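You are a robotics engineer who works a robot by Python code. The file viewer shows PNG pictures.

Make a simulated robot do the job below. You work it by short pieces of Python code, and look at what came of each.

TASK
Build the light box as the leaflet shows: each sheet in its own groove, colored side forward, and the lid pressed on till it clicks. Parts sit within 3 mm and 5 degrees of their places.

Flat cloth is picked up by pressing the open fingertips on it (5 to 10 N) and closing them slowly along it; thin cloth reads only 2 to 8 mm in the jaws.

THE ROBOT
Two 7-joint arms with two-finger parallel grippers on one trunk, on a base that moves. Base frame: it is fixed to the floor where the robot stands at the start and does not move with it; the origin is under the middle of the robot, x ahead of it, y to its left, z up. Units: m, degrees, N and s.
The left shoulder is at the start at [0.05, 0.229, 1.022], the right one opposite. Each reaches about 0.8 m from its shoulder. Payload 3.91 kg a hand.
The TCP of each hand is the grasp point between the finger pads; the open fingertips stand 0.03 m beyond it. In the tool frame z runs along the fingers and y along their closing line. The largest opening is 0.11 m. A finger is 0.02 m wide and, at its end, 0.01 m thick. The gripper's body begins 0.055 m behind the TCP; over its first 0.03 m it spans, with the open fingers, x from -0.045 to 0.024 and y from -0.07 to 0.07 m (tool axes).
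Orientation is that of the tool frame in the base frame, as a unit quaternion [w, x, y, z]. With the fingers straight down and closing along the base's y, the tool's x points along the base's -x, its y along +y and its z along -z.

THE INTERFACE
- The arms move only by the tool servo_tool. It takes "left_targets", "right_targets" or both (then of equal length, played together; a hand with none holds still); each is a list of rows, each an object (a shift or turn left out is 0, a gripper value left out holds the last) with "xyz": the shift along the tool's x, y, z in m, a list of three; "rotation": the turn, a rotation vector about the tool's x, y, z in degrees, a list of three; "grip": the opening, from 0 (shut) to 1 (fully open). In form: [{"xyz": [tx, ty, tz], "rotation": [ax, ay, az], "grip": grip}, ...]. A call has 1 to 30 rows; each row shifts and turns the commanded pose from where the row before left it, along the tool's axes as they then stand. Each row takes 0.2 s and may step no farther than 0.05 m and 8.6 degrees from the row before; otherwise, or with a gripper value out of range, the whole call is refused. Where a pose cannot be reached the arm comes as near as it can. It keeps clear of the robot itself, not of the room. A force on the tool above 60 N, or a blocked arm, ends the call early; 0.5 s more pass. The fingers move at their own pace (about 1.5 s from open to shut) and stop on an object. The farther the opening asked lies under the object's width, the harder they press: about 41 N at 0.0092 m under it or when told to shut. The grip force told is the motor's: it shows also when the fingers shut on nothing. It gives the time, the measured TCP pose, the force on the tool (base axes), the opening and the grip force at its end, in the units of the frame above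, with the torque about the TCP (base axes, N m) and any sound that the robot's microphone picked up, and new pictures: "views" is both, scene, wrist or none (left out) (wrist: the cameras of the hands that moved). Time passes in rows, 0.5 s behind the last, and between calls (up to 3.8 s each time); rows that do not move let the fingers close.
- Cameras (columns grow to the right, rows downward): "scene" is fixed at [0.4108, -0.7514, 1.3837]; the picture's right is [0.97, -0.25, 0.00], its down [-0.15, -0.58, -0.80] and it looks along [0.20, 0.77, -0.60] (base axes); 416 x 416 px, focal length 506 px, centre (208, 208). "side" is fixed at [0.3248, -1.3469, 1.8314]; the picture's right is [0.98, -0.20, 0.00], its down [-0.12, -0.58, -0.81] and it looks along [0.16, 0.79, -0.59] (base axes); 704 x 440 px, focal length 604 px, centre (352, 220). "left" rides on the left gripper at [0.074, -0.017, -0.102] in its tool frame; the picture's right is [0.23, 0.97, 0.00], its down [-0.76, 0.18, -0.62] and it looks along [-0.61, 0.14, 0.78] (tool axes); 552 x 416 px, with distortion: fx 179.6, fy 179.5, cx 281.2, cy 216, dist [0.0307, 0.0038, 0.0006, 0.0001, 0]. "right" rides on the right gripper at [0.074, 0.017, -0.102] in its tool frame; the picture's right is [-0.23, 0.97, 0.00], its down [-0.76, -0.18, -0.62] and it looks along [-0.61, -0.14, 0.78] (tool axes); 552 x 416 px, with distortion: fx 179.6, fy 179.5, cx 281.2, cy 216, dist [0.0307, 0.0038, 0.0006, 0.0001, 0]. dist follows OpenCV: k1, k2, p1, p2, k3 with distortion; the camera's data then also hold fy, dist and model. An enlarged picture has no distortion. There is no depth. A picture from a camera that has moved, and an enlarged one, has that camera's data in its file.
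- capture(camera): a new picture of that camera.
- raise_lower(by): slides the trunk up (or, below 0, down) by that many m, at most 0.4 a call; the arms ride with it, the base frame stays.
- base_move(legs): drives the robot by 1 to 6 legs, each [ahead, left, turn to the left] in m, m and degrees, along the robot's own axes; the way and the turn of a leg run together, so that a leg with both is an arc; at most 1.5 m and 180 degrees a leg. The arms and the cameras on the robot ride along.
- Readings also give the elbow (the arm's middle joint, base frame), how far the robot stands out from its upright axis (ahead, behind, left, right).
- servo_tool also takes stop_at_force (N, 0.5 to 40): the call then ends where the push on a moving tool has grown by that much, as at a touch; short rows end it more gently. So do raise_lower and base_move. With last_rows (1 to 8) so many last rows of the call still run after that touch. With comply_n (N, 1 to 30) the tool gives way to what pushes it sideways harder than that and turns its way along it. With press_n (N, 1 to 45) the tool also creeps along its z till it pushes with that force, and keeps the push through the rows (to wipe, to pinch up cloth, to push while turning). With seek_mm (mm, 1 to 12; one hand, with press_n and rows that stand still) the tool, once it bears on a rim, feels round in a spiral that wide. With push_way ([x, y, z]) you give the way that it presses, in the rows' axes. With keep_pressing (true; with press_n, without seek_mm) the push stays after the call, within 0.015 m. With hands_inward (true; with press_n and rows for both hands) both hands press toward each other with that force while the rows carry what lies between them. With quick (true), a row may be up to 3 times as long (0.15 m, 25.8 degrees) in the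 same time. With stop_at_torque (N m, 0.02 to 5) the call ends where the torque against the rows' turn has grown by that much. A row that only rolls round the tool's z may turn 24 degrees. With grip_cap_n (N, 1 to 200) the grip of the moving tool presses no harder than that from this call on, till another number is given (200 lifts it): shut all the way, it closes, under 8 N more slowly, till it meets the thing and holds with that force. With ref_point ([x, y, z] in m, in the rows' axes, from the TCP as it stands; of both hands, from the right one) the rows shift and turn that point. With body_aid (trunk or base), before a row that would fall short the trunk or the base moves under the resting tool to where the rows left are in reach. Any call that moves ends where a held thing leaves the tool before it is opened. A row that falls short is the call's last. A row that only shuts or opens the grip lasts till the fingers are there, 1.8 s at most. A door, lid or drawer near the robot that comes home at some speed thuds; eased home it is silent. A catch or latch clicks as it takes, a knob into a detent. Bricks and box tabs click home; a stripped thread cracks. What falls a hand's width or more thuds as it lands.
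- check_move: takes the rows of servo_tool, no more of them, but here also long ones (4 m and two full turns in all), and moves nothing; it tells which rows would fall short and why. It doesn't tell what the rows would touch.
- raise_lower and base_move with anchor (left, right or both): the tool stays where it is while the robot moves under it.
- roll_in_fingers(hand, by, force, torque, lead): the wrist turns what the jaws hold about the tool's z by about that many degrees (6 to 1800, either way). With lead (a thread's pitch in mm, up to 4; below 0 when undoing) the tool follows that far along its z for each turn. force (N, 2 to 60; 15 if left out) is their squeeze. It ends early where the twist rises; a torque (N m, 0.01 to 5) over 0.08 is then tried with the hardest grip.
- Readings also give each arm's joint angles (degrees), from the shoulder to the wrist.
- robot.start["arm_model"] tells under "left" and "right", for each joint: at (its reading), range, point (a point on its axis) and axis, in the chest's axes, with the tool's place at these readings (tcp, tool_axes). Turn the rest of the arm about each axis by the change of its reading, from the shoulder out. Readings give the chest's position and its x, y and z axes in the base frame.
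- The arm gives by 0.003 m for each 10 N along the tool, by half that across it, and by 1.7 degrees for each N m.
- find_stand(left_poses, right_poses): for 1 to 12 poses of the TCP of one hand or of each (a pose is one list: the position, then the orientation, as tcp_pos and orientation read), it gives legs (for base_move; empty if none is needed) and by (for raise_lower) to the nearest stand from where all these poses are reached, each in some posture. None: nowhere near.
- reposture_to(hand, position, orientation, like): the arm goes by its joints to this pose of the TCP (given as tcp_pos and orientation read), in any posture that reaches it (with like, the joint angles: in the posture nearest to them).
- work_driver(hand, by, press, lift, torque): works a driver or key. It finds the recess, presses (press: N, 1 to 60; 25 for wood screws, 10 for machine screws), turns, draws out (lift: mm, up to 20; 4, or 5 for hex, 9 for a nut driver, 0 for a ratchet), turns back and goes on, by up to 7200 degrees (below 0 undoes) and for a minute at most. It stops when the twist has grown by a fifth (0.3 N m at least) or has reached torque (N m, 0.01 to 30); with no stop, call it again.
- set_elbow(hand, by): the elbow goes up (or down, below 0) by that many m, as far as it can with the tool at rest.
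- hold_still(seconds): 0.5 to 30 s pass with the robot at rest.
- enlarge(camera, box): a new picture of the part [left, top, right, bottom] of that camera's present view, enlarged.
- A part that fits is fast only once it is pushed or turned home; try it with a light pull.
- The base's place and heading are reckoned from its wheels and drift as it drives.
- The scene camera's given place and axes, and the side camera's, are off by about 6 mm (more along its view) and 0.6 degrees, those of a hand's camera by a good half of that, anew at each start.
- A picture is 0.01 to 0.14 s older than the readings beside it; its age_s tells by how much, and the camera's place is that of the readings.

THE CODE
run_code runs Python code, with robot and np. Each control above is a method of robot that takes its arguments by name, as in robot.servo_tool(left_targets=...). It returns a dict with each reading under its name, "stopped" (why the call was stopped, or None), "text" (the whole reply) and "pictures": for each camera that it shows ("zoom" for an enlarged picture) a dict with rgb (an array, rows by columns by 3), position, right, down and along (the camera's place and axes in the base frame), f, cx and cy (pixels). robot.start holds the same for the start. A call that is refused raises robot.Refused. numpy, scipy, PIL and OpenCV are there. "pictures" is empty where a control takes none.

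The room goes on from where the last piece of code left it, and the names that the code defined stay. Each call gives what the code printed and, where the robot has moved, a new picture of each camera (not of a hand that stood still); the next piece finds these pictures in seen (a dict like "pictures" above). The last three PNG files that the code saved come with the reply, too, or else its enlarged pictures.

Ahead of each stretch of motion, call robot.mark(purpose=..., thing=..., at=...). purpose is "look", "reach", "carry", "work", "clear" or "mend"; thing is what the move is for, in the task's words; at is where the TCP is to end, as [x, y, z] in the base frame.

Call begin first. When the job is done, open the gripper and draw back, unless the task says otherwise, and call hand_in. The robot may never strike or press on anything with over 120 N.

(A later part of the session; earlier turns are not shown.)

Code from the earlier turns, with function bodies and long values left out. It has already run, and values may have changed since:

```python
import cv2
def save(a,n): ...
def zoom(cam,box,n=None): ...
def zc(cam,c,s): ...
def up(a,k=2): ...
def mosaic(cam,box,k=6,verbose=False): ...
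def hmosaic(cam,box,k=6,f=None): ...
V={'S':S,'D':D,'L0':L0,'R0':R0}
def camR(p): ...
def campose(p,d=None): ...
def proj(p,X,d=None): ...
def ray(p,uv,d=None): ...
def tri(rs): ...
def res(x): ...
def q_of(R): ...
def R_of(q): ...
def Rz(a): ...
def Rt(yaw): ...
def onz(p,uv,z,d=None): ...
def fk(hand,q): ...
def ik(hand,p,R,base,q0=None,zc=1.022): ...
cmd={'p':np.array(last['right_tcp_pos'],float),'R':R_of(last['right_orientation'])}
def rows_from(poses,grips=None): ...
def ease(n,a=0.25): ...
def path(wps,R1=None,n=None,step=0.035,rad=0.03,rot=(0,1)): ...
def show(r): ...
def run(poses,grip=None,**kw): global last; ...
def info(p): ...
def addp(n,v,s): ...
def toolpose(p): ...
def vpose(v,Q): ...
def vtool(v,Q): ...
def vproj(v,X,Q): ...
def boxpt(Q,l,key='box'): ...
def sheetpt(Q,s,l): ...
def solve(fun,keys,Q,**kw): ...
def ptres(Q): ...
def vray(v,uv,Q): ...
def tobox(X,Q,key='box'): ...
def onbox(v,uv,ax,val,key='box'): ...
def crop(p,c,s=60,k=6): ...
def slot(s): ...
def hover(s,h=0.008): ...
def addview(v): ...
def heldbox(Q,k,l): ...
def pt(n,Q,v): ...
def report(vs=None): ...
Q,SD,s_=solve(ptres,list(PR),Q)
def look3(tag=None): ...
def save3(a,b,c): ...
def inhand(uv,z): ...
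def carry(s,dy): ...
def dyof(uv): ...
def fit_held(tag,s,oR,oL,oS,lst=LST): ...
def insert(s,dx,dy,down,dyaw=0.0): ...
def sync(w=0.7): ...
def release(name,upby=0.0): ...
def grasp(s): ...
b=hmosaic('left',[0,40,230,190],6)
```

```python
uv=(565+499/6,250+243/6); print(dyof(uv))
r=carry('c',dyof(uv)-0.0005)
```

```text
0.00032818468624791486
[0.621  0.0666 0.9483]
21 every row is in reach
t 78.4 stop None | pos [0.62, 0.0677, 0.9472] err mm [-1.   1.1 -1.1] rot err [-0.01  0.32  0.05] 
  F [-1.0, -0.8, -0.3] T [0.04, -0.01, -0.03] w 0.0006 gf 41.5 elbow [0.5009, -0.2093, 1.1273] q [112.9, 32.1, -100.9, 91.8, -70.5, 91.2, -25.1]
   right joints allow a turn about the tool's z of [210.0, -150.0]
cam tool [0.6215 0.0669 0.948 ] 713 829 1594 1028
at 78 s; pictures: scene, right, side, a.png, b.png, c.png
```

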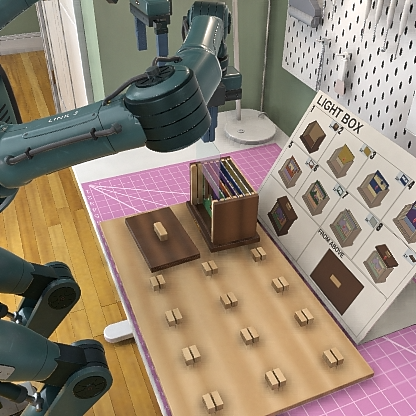

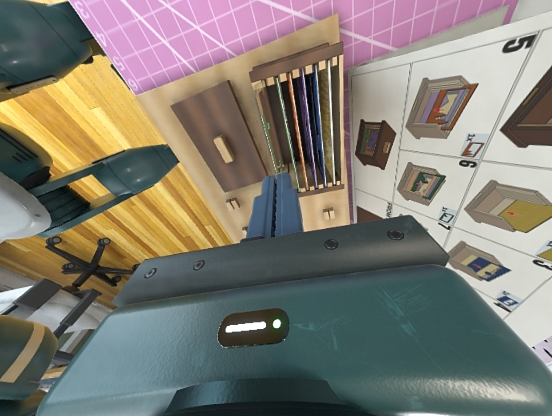

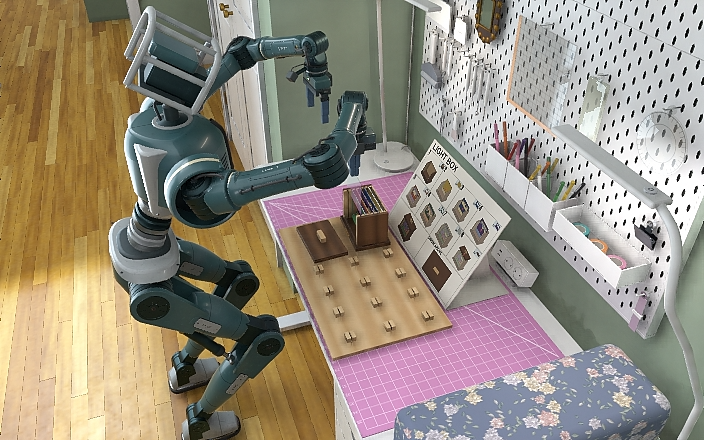

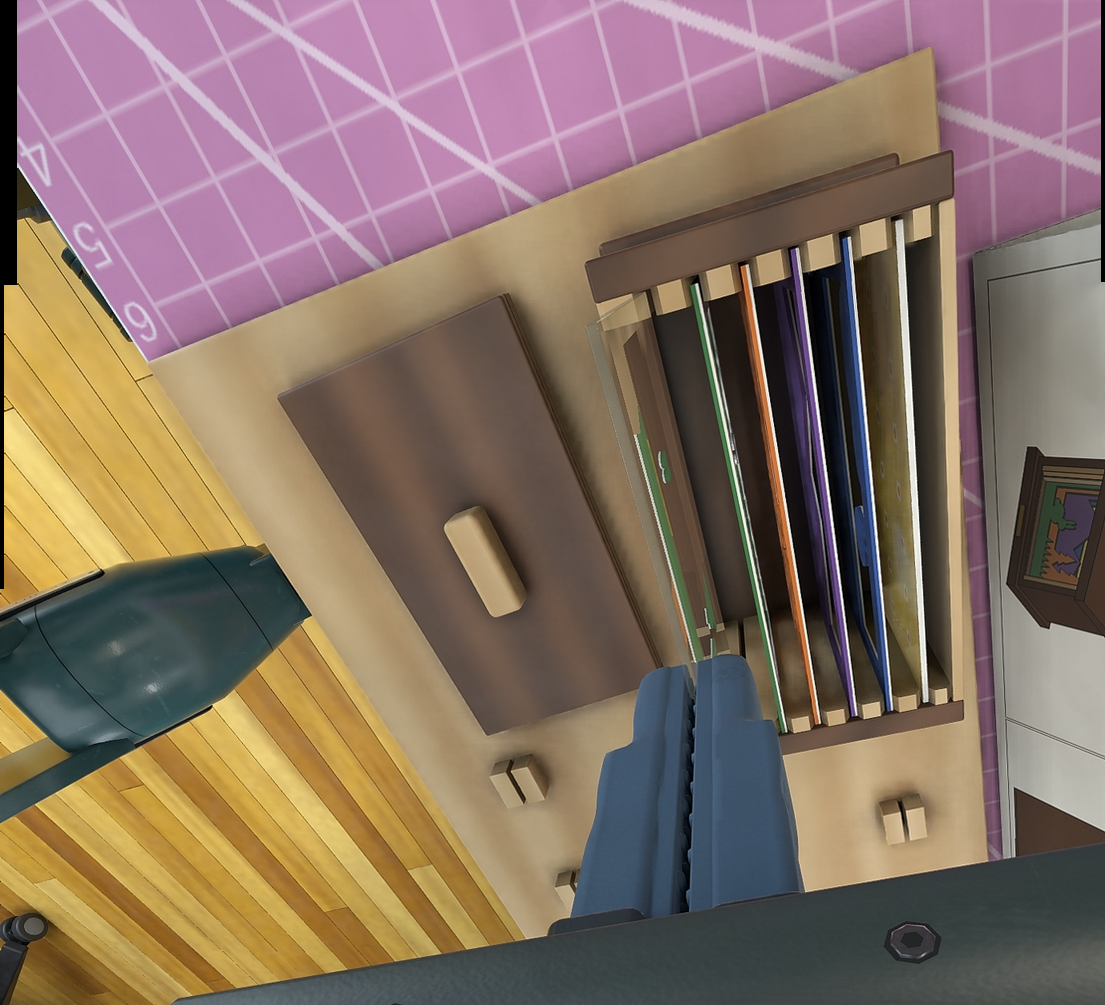

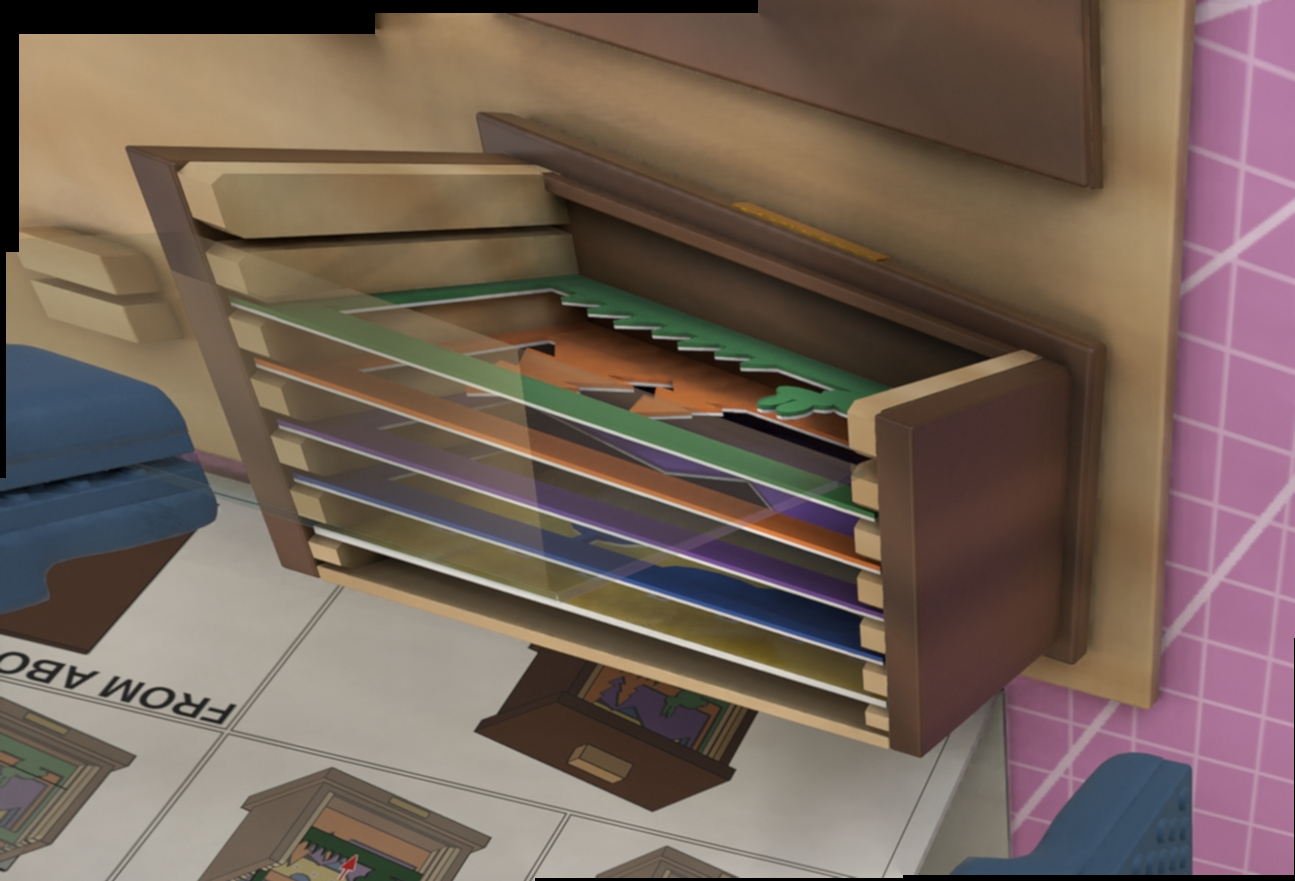

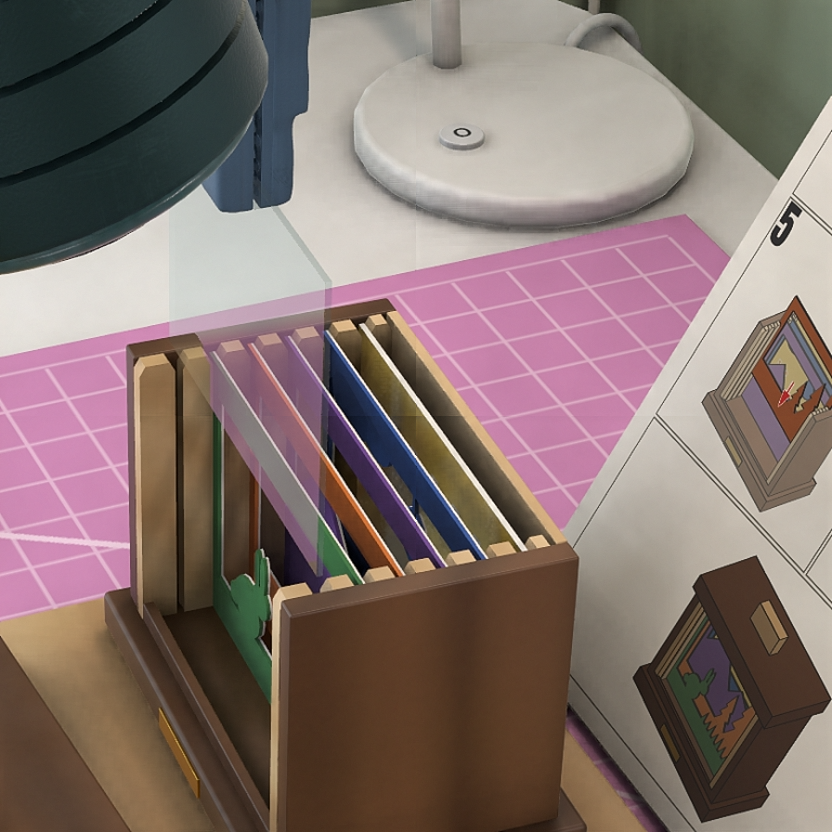

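```python
h=fit_held('hc','c',dict(XFL=(584,261),XBL=(953,150),XfL=(596,303),XbL=(954,198),XBR=(964,720),LFL=(277,397),LBL=(502,295),LFR=(488,735),hTL=(585,326),hTLb=(597,322),hBLb=(646,291)),
 dict(hBR=(195,231),hTL=(557,595)),dict(hTR=(324,286),hBR=(317,577)))
def enh(a):
    g=a.astype(np.float32); lo,hi=np.percentile(g,1),np.percentile(g,99); return np.clip((g-lo)/(hi-lo)*255,0,255).astype(np.uint8)
def cropm(v,n,s=35,k=7):
    u=vproj(v,pt(n,Q,v),Q); a=enh(crop(V[v],u,s,k)).copy(); cv2.circle(a,(s*k,s*k),3,(255,0,0),-1); return a
save(np.vstack([np.hstack([cropm('Rhc','hBLb'),cropm('Lhc','hBR'),cropm('Lhc','hBL')]),np.hstack([cropm('Lhc','hTL'),cropm('Shc','hBR'),cropm('Shc','hBL')])]),'a.png')
```

```text
dx -0.18 dy 1.22 z 4.38 rot [ 0.6   0.11 -0.25] maxres 3.082164735770448 tool-cmd [ 0.4  0.4 -0.4] tips over rim 95.11390150990961
at 78 s; pictures: a.png
```

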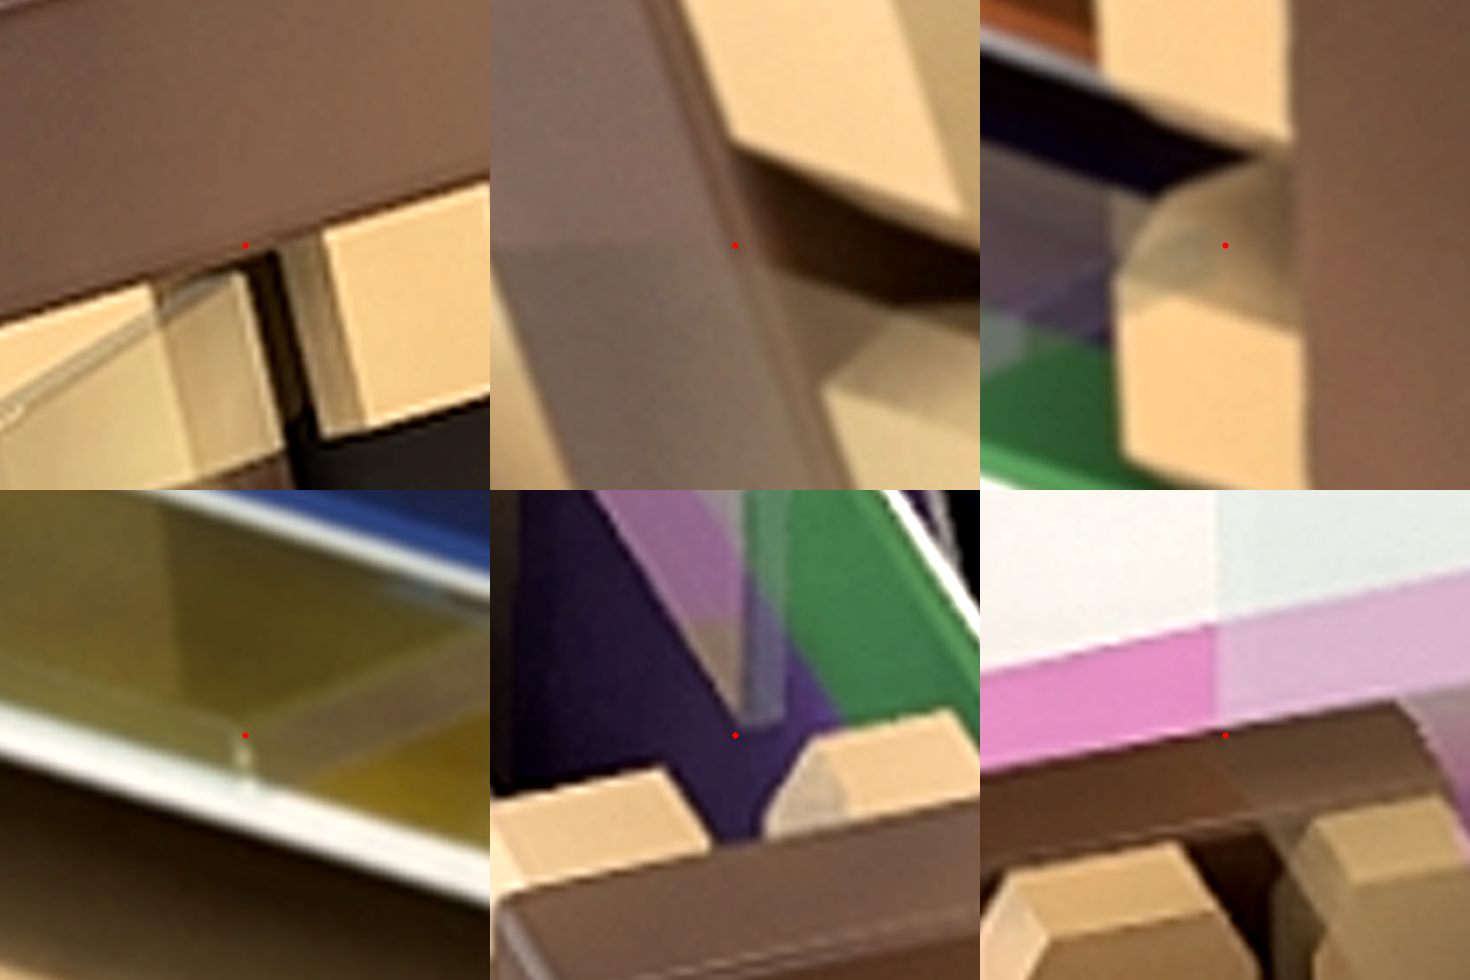

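```python
r=insert('c',0.0002,-0.0007,0.093,0.1)
```

```text
t 83.0 stop None | pos [0.6207, 0.0678, 0.8557] err mm [-0.6  1.8  0.4] rot err [-0.09  0.24  0.04] 
  F [-0.9, -0.5, -0.3] T [-0.03, 0.0, 0.0] w 0.0006 gf 41.4 elbow [0.5147, -0.2103, 1.0836] q [104.1, 33.0, -104.8, 95.5, -78.6, 82.2, -22.9]
   right joints allow a turn about the tool's z of [210.0, -150.0]
cam tool [0.6213 0.0675 0.8568] 713 829 1594 1028
at 83 s; pictures: scene, right, side, a.png, b.png
```

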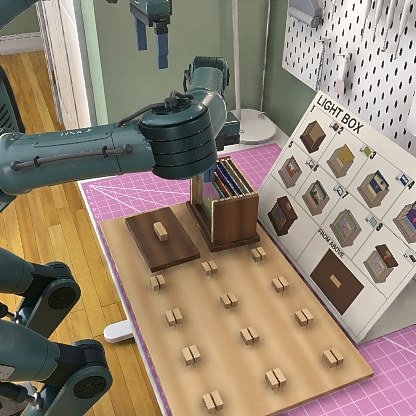

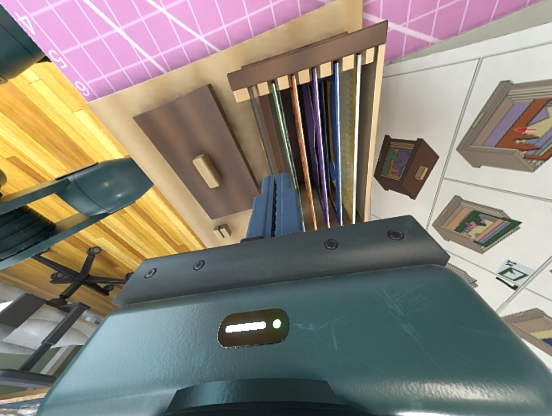

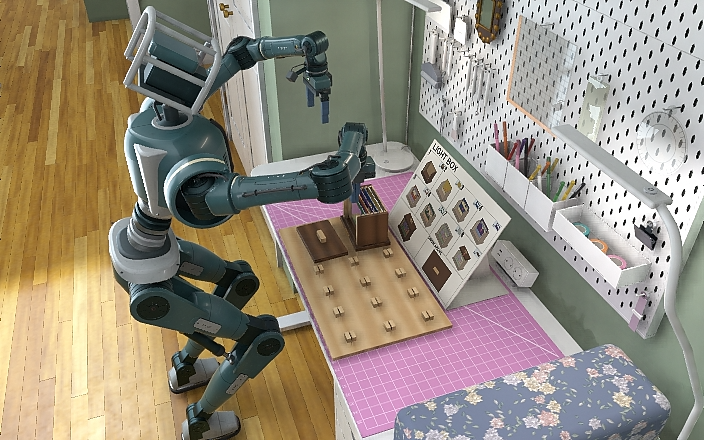

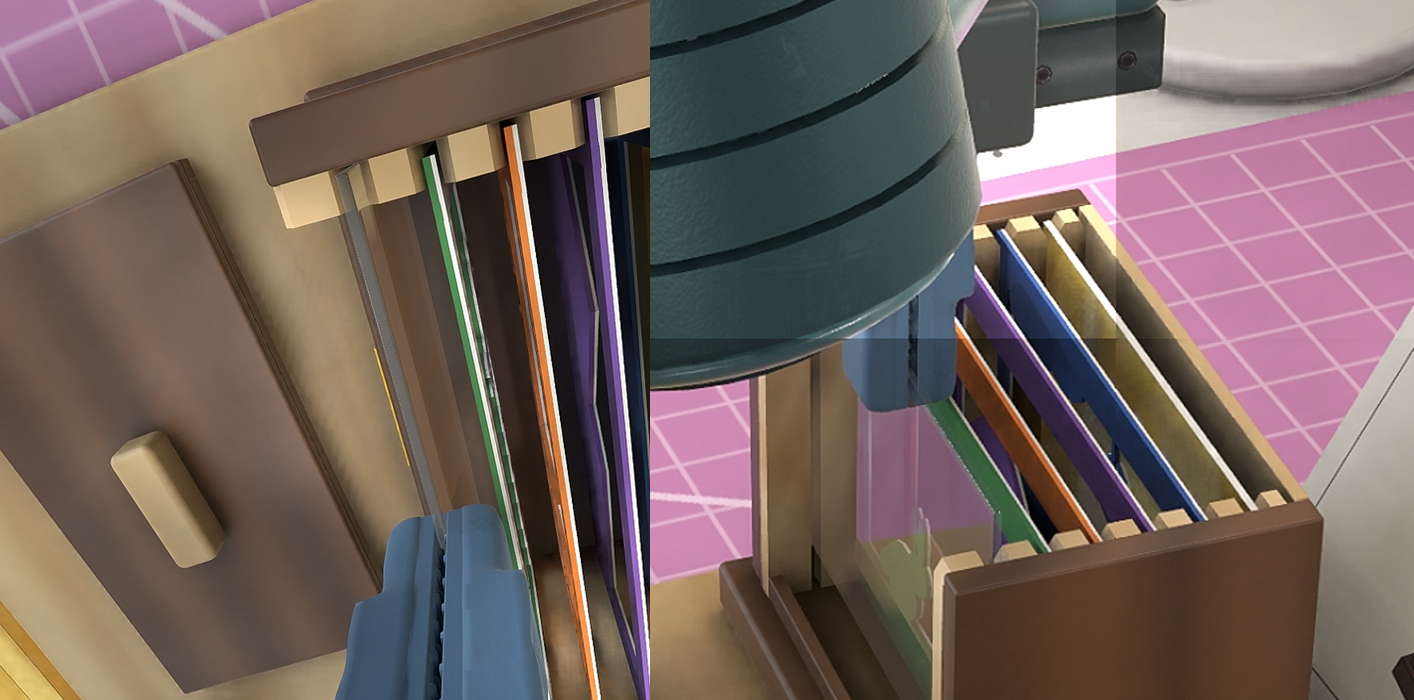

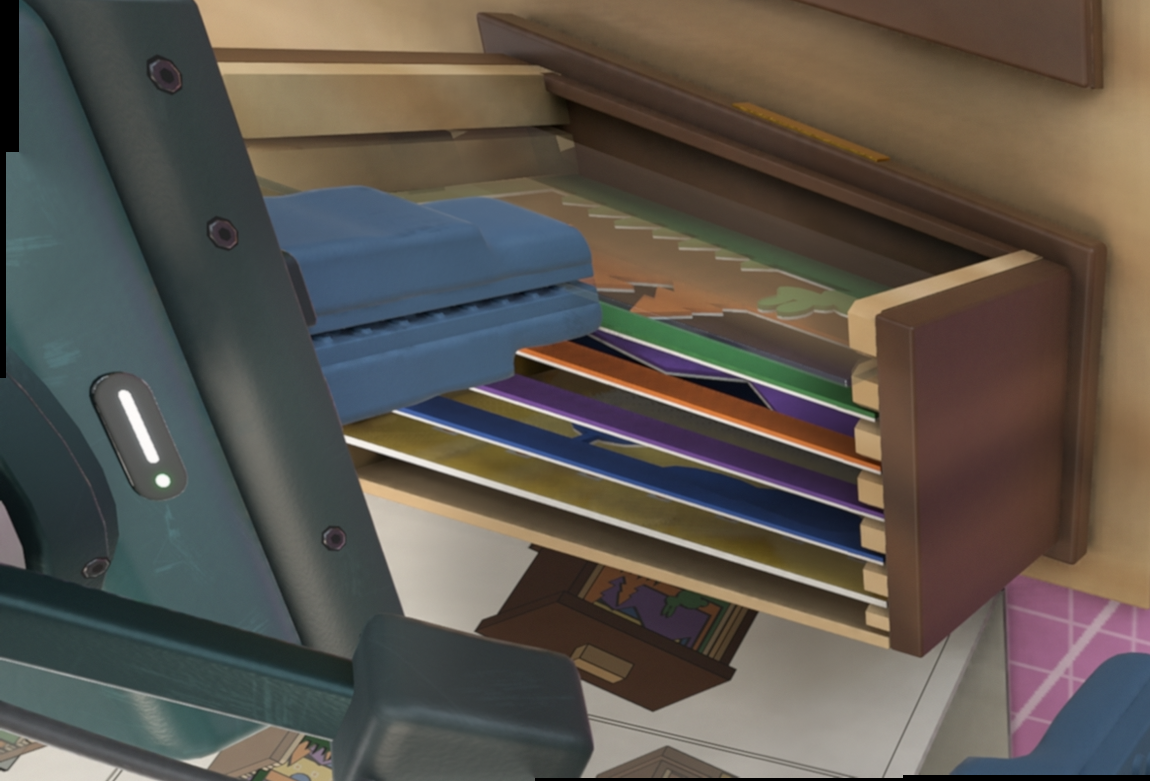

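```python
robot.mark(purpose='clear',thing='clear sheet',at=[float(v) for v in cmd['p']])
r=run([(cmd['p'],cmd['R'])],grip=0.32)
a,b,c=look3('rc'); save(a['rgb'],'a.png'); save(b['rgb'][100:,:1150],'b.png')
z1=zoom('scene',[358,236,416,294])['rgb']; z2=zoom('scene',[264,192,308,236])['rgb']; z3=zoom('side',[468,248,484,258])['rgb']
save(np.hstack([up(z1,1.5),up(z2,1.5),cv2.resize(z3[:,132:572],(624,624))]),'c.png')
```

```text
t 83.8 stop None | pos [0.6207, 0.0679, 0.8556] err mm [-0.6  1.9  0.3] rot err [-0.09  0.24  0.04] 
  F [-0.2, 0.0, 0.0] T [0.0, -0.02, 0.03] w 0.0347 gf 0.1 elbow [0.5147, -0.2103, 1.0836] q [104.1, 33.0, -104.8, 95.5, -78.6, 82.2, -22.9]
   left_mean force [0.0, -0.01, -0.2]
   right_mean force [-0.41, -0.15, -0.17]
   right joints allow a turn about the tool's z of [210.0, -150.0]
cam tool [0.6213 0.0676 0.8567] 713 829 1594 1028
at 84 s; pictures: scene, right, side, a.png, b.png, c.png
```

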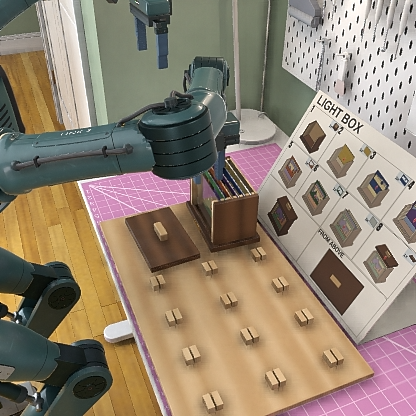

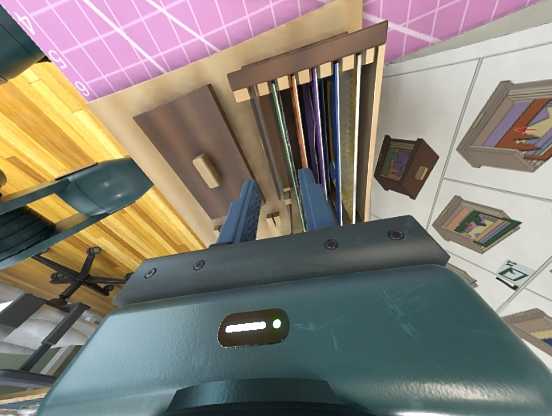

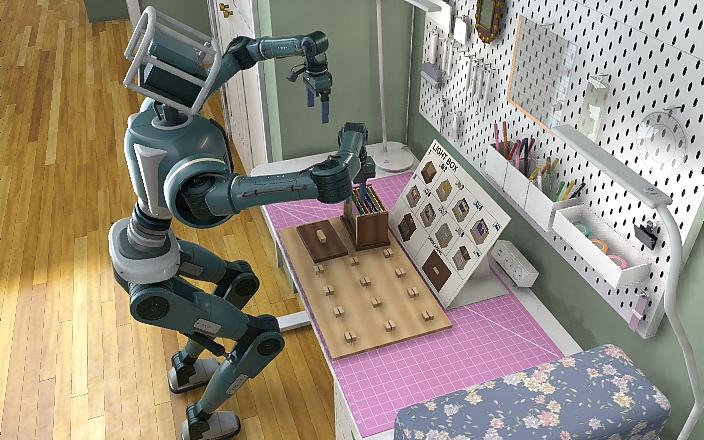

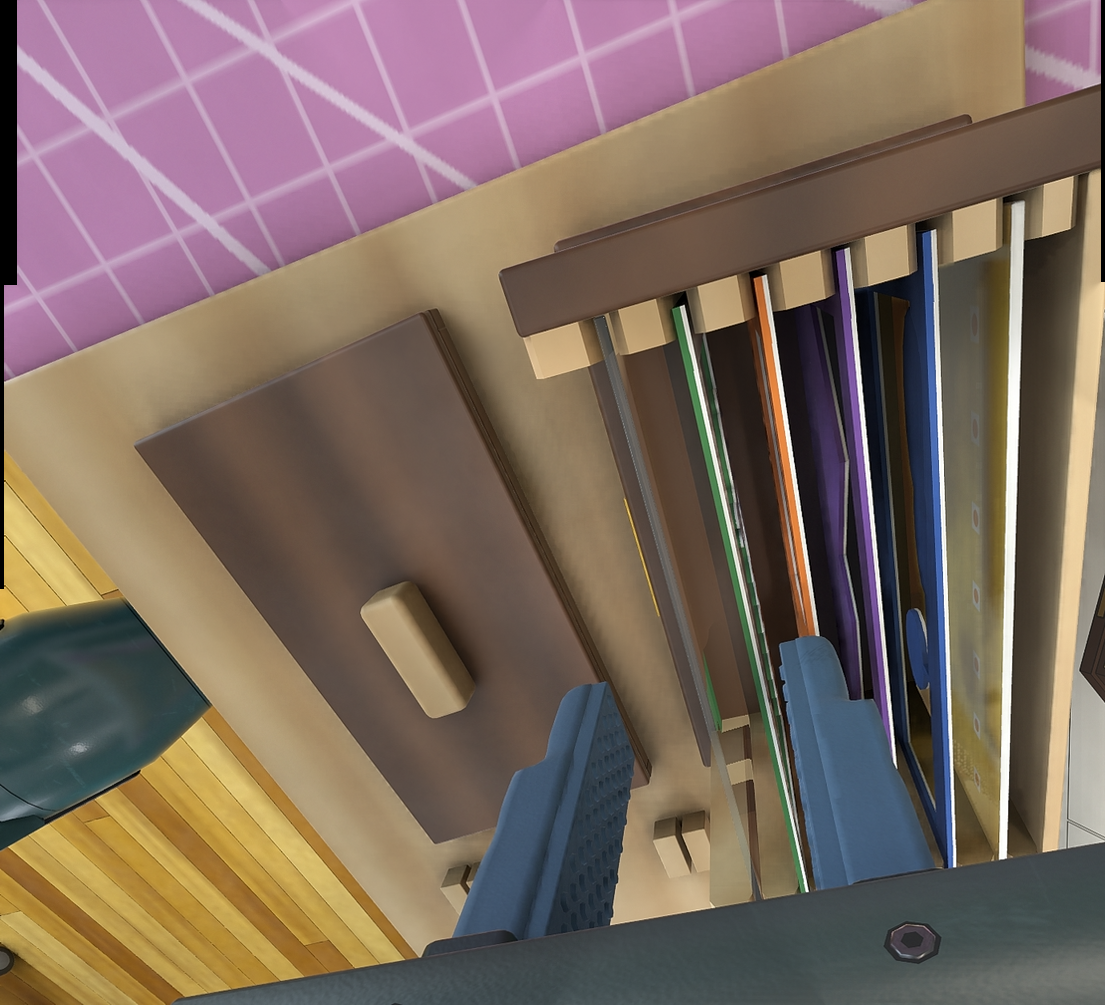

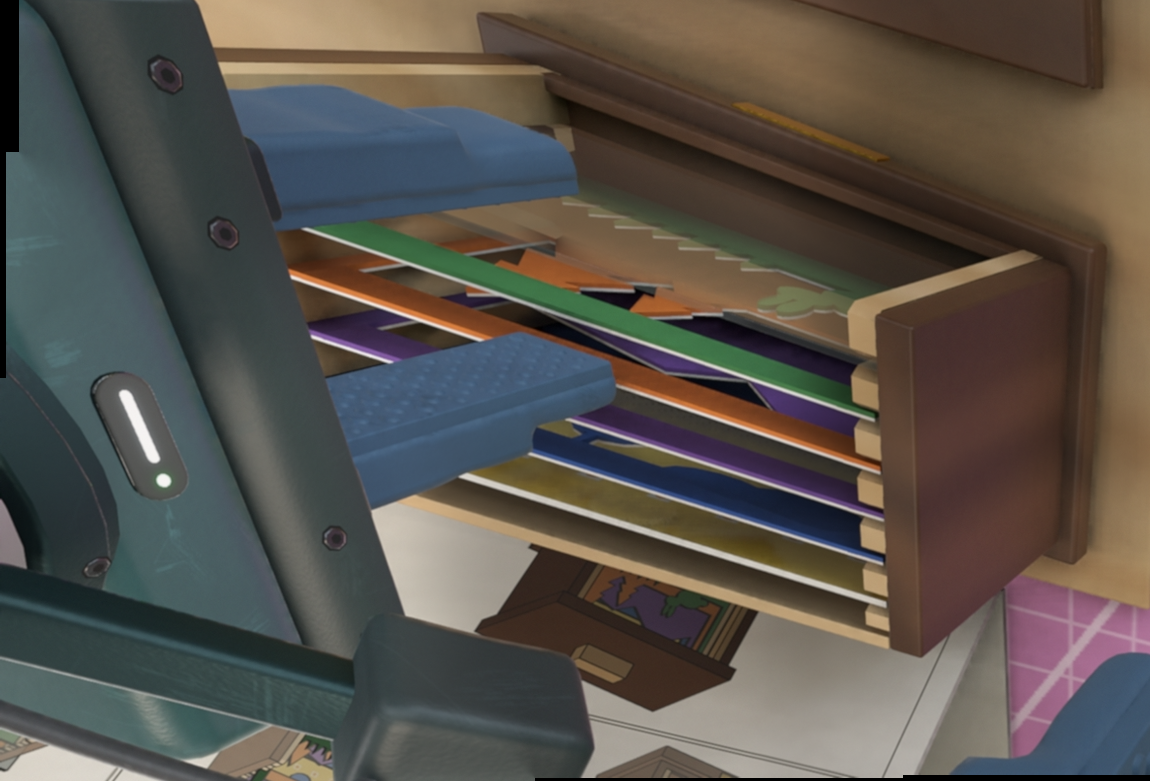

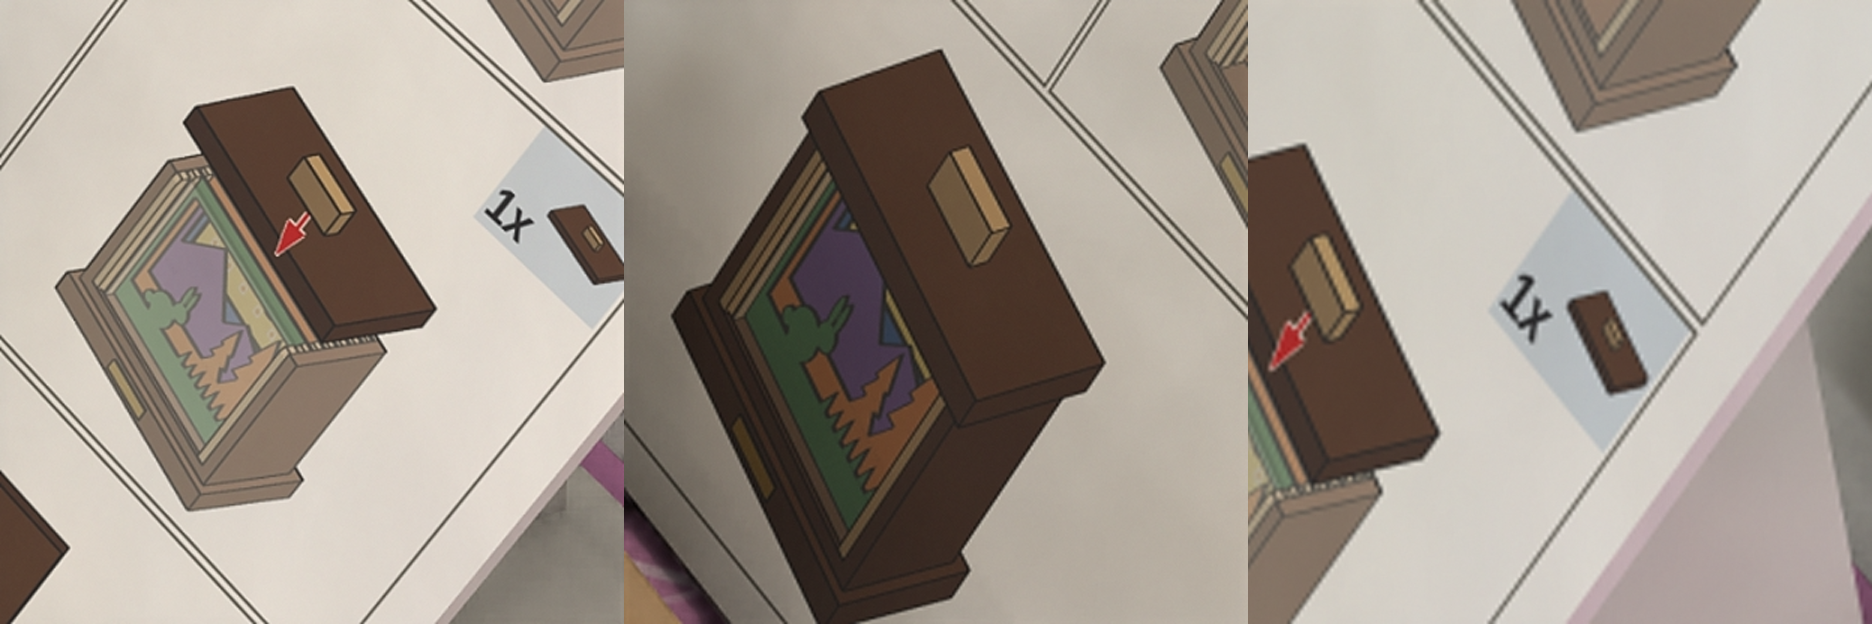

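```python
sync(0.6)
ld=Q['lid']; print(ld,np.degrees(ld[2]))
tgt=np.array([ld[0],ld[1],ld[3]+0.003+0.0305]); p0=cmd['p'].copy()
ps=path([[p0[0]-0.01,p0[1],0.875],[tgt[0],tgt[1],0.86],tgt],Rt(np.degrees(ld[2])-90),step=0.028,rad=0.04,rot=(0.1,0.7))
ck=robot.check_move(right_targets=rows_from(ps))['text']; print(len(ps),ck)
assert ck.startswith('every row')
robot.mark(purpose='reach',thing='lid',at=[float(v) for v in tgt])
r=run(ps+[ps[-1],ps[-1]],grip=[None]*(len(ps)+1)+[0.0])
a=hmosaic('right',[90,0,450,260],4); V['Rgl']=a; info(a); print(toolpose(a)[0]); save(a['rgb'],'a.png')
c=mosaic('side',[280,180,368,290],8); save(c['rgb'],'b.png')
```

```text
sync [0.6214 0.0678 0.8566] [-0.1   0.31  0.15]
[0.5175 0.048  0.184  0.7171 0.1682 0.1022] 10.540483790370311
10 every row is in reach
t 86.9 stop None | pos [0.5163, 0.0467, 0.7489] err mm [-1.2 -1.3 -1.7] rot err [ 0.09 -0.07 -0.24] 
  F [0.6, 0.7, 0.3] T [-0.01, -0.04, -0.05] w 0.0149 gf 41.5 elbow [0.5109, -0.2346, 1.0414] q [96.4, 37.9, -114.0, 118.5, -95.4, 69.9, -7.7]
   left_mean force [0.16, -0.17, 0.18]
   right_mean force [0.01, 0.31, 0.53]
   right joints allow a turn about the tool's z of [180.0, -160.0]
{'position': array([0.5203, 0.122 , 0.8521]), 'right': array([ 0.9988, -0.0503,  0.0024]), 'down': array([-0.0409, -0.7824,  0.6215]), 'along': array([-0.0294, -0.6208, -0.7834]), 'f': 720, 'cx': 751, 'cy': 829, 'age_s': 0.051, 'rgb': (1005, 1416, 3)}
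[0.5171 0.0463 0.75  ]
at 87 s; pictures: scene, right, side, a.png, b.png
```

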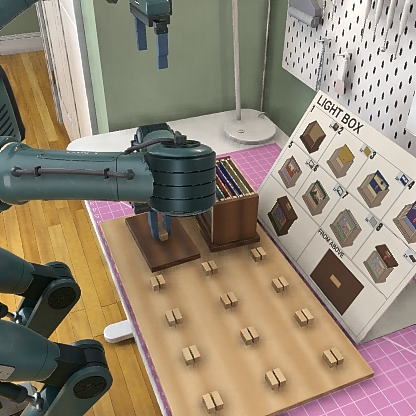

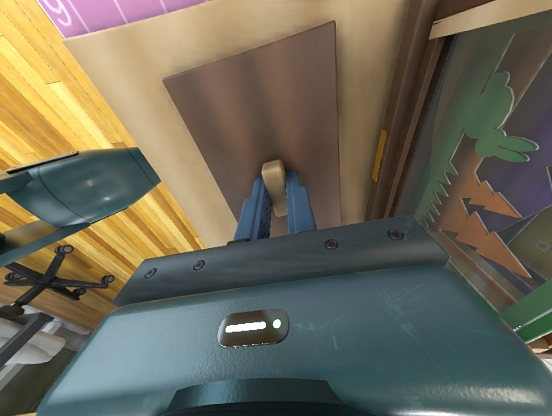

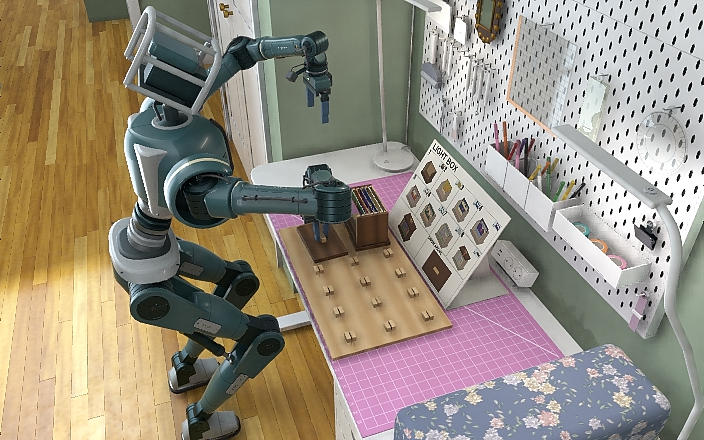

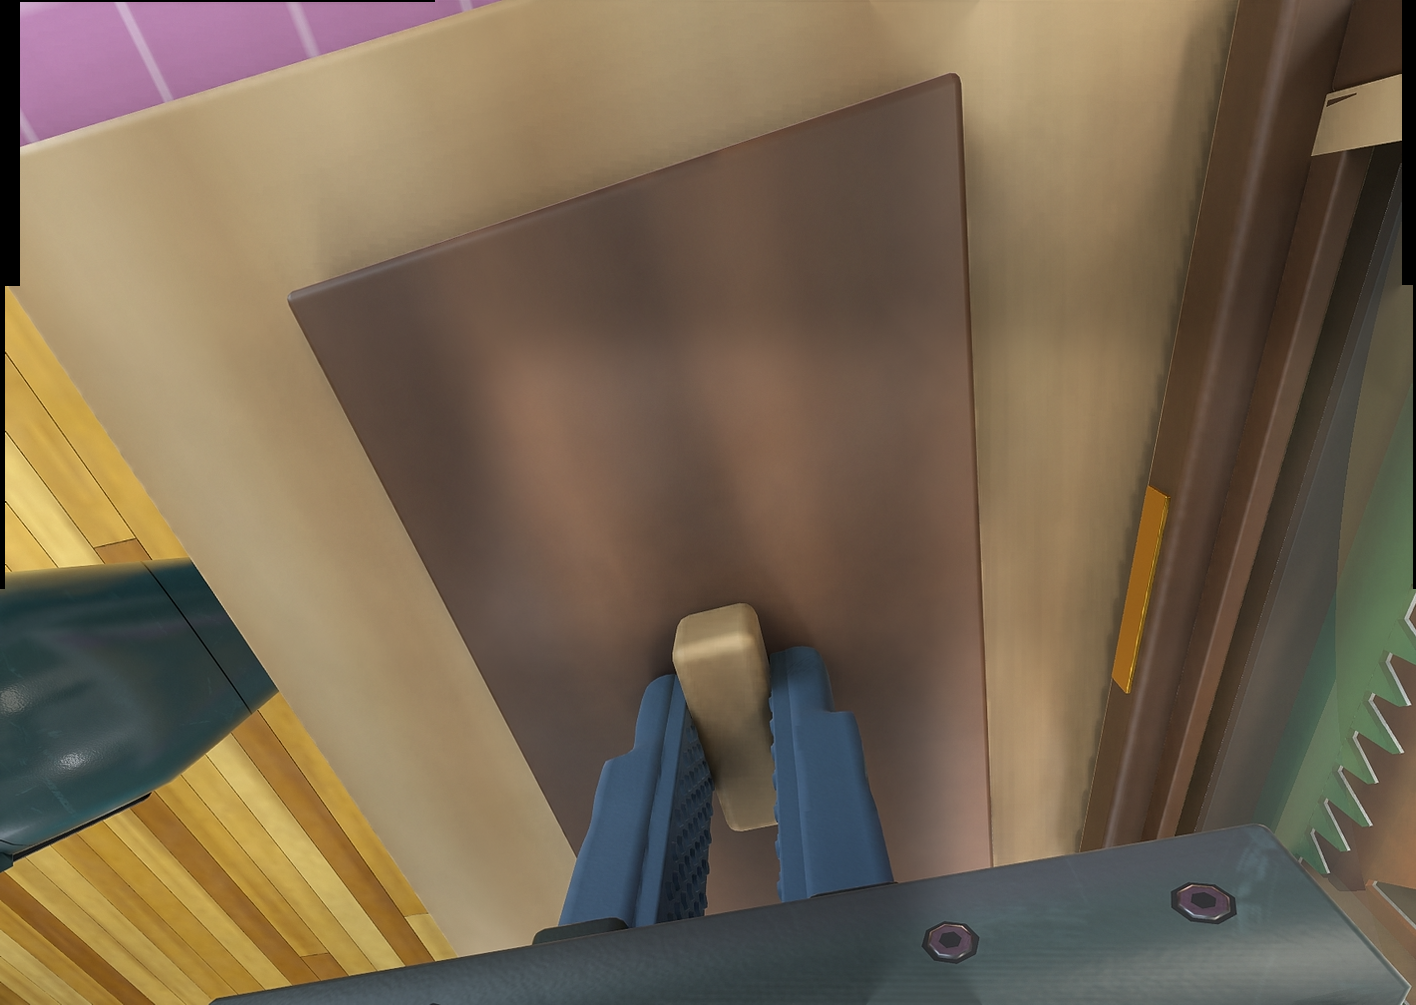

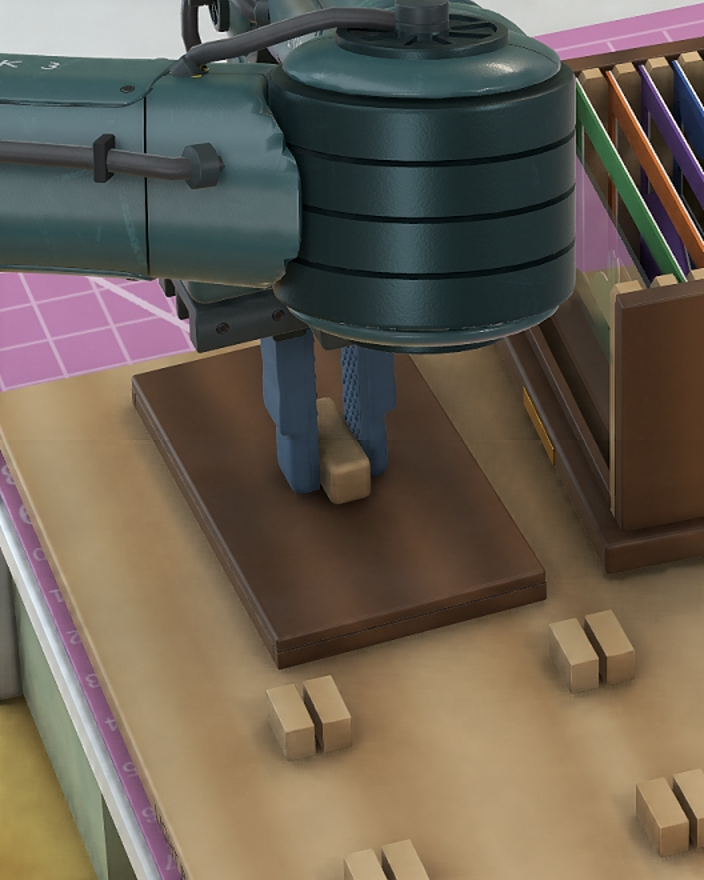

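```python
pp=[inhand((u-38,v),0.0338) for u,v in [(286,294),(960,71),(991,860),(574,858)]]
print(np.array(pp))
ox=(pp[0][0]+pp[1][0])/2-84.3; oy=(pp[2][1]+pp[3][1])/2; print('lid centre in tool',ox,oy)
tgt=boxpt(Q,[-oy/1000,-ox/1000+0.0005,0.005+0.0125+0.033]); print(tgt)
p0=cmd['p'].copy(); zt=tgt[2]+0.02
ps=path([[p0[0],p0[1],zt],[tgt[0],tgt[1],zt],tgt],Rt(np.degrees(Q['box'][2])-90),step=0.028,rad=0.03,rot=(0.35,0.85))
ck=robot.check_move(right_targets=rows_from(ps))['text']; print(len(ps),ck)
assert ck.startswith('every row') and abs(ox)<4 and abs(oy)<2
robot.mark(purpose='carry',thing='lid',at=[float(v) for v in tgt])
r=run(ps)
a=hmosaic('right',[90,0,450,260],4); b=hmosaic('left',[0,40,230,190],6); c=mosaic('scene',[170,130,298,258],6.5); d=mosaic('side',[325,160,413,270],8)
V.update(Rhl=a,Lhl=b,Shl=c,Dhl=d); print(toolpose(a)[0])
save(a['rgb'],'a.png'); save(b['rgb'],'b.png'); save(np.hstack([c['rgb'],d['rgb'][:832]]),'c.png')
```

```text
[[ 84.6314 -52.5423  33.8   ]
 [ 84.9178  51.4247  33.8   ]
 [-61.111   51.5196  33.8   ]
 [-35.2851 -53.1581  33.8   ]]
lid centre in tool 0.4745868078332336 -0.8192105849161315
[0.6544 0.0698 0.8728]
13 every row is in reach
t 90.0 stop None | pos [0.6535, 0.0698, 0.8705] err mm [-0.9  0.  -2.3] rot err [0.08 0.08 0.05] 
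  F [-0.4, 0.1, -0.9] T [-0.02, -0.02, -0.01] w 0.0148 gf 41.2 elbow [0.5121, -0.1947, 1.0897] q [105.2, 30.2, -105.2, 86.8, -76.3, 83.5, -29.0]
   right joints allow a turn about the tool's z of [210.0, -140.0]
[0.6542 0.0686 0.8716]
at 90 s; pictures: scene, right, side, a.png, b.png, c.png
```

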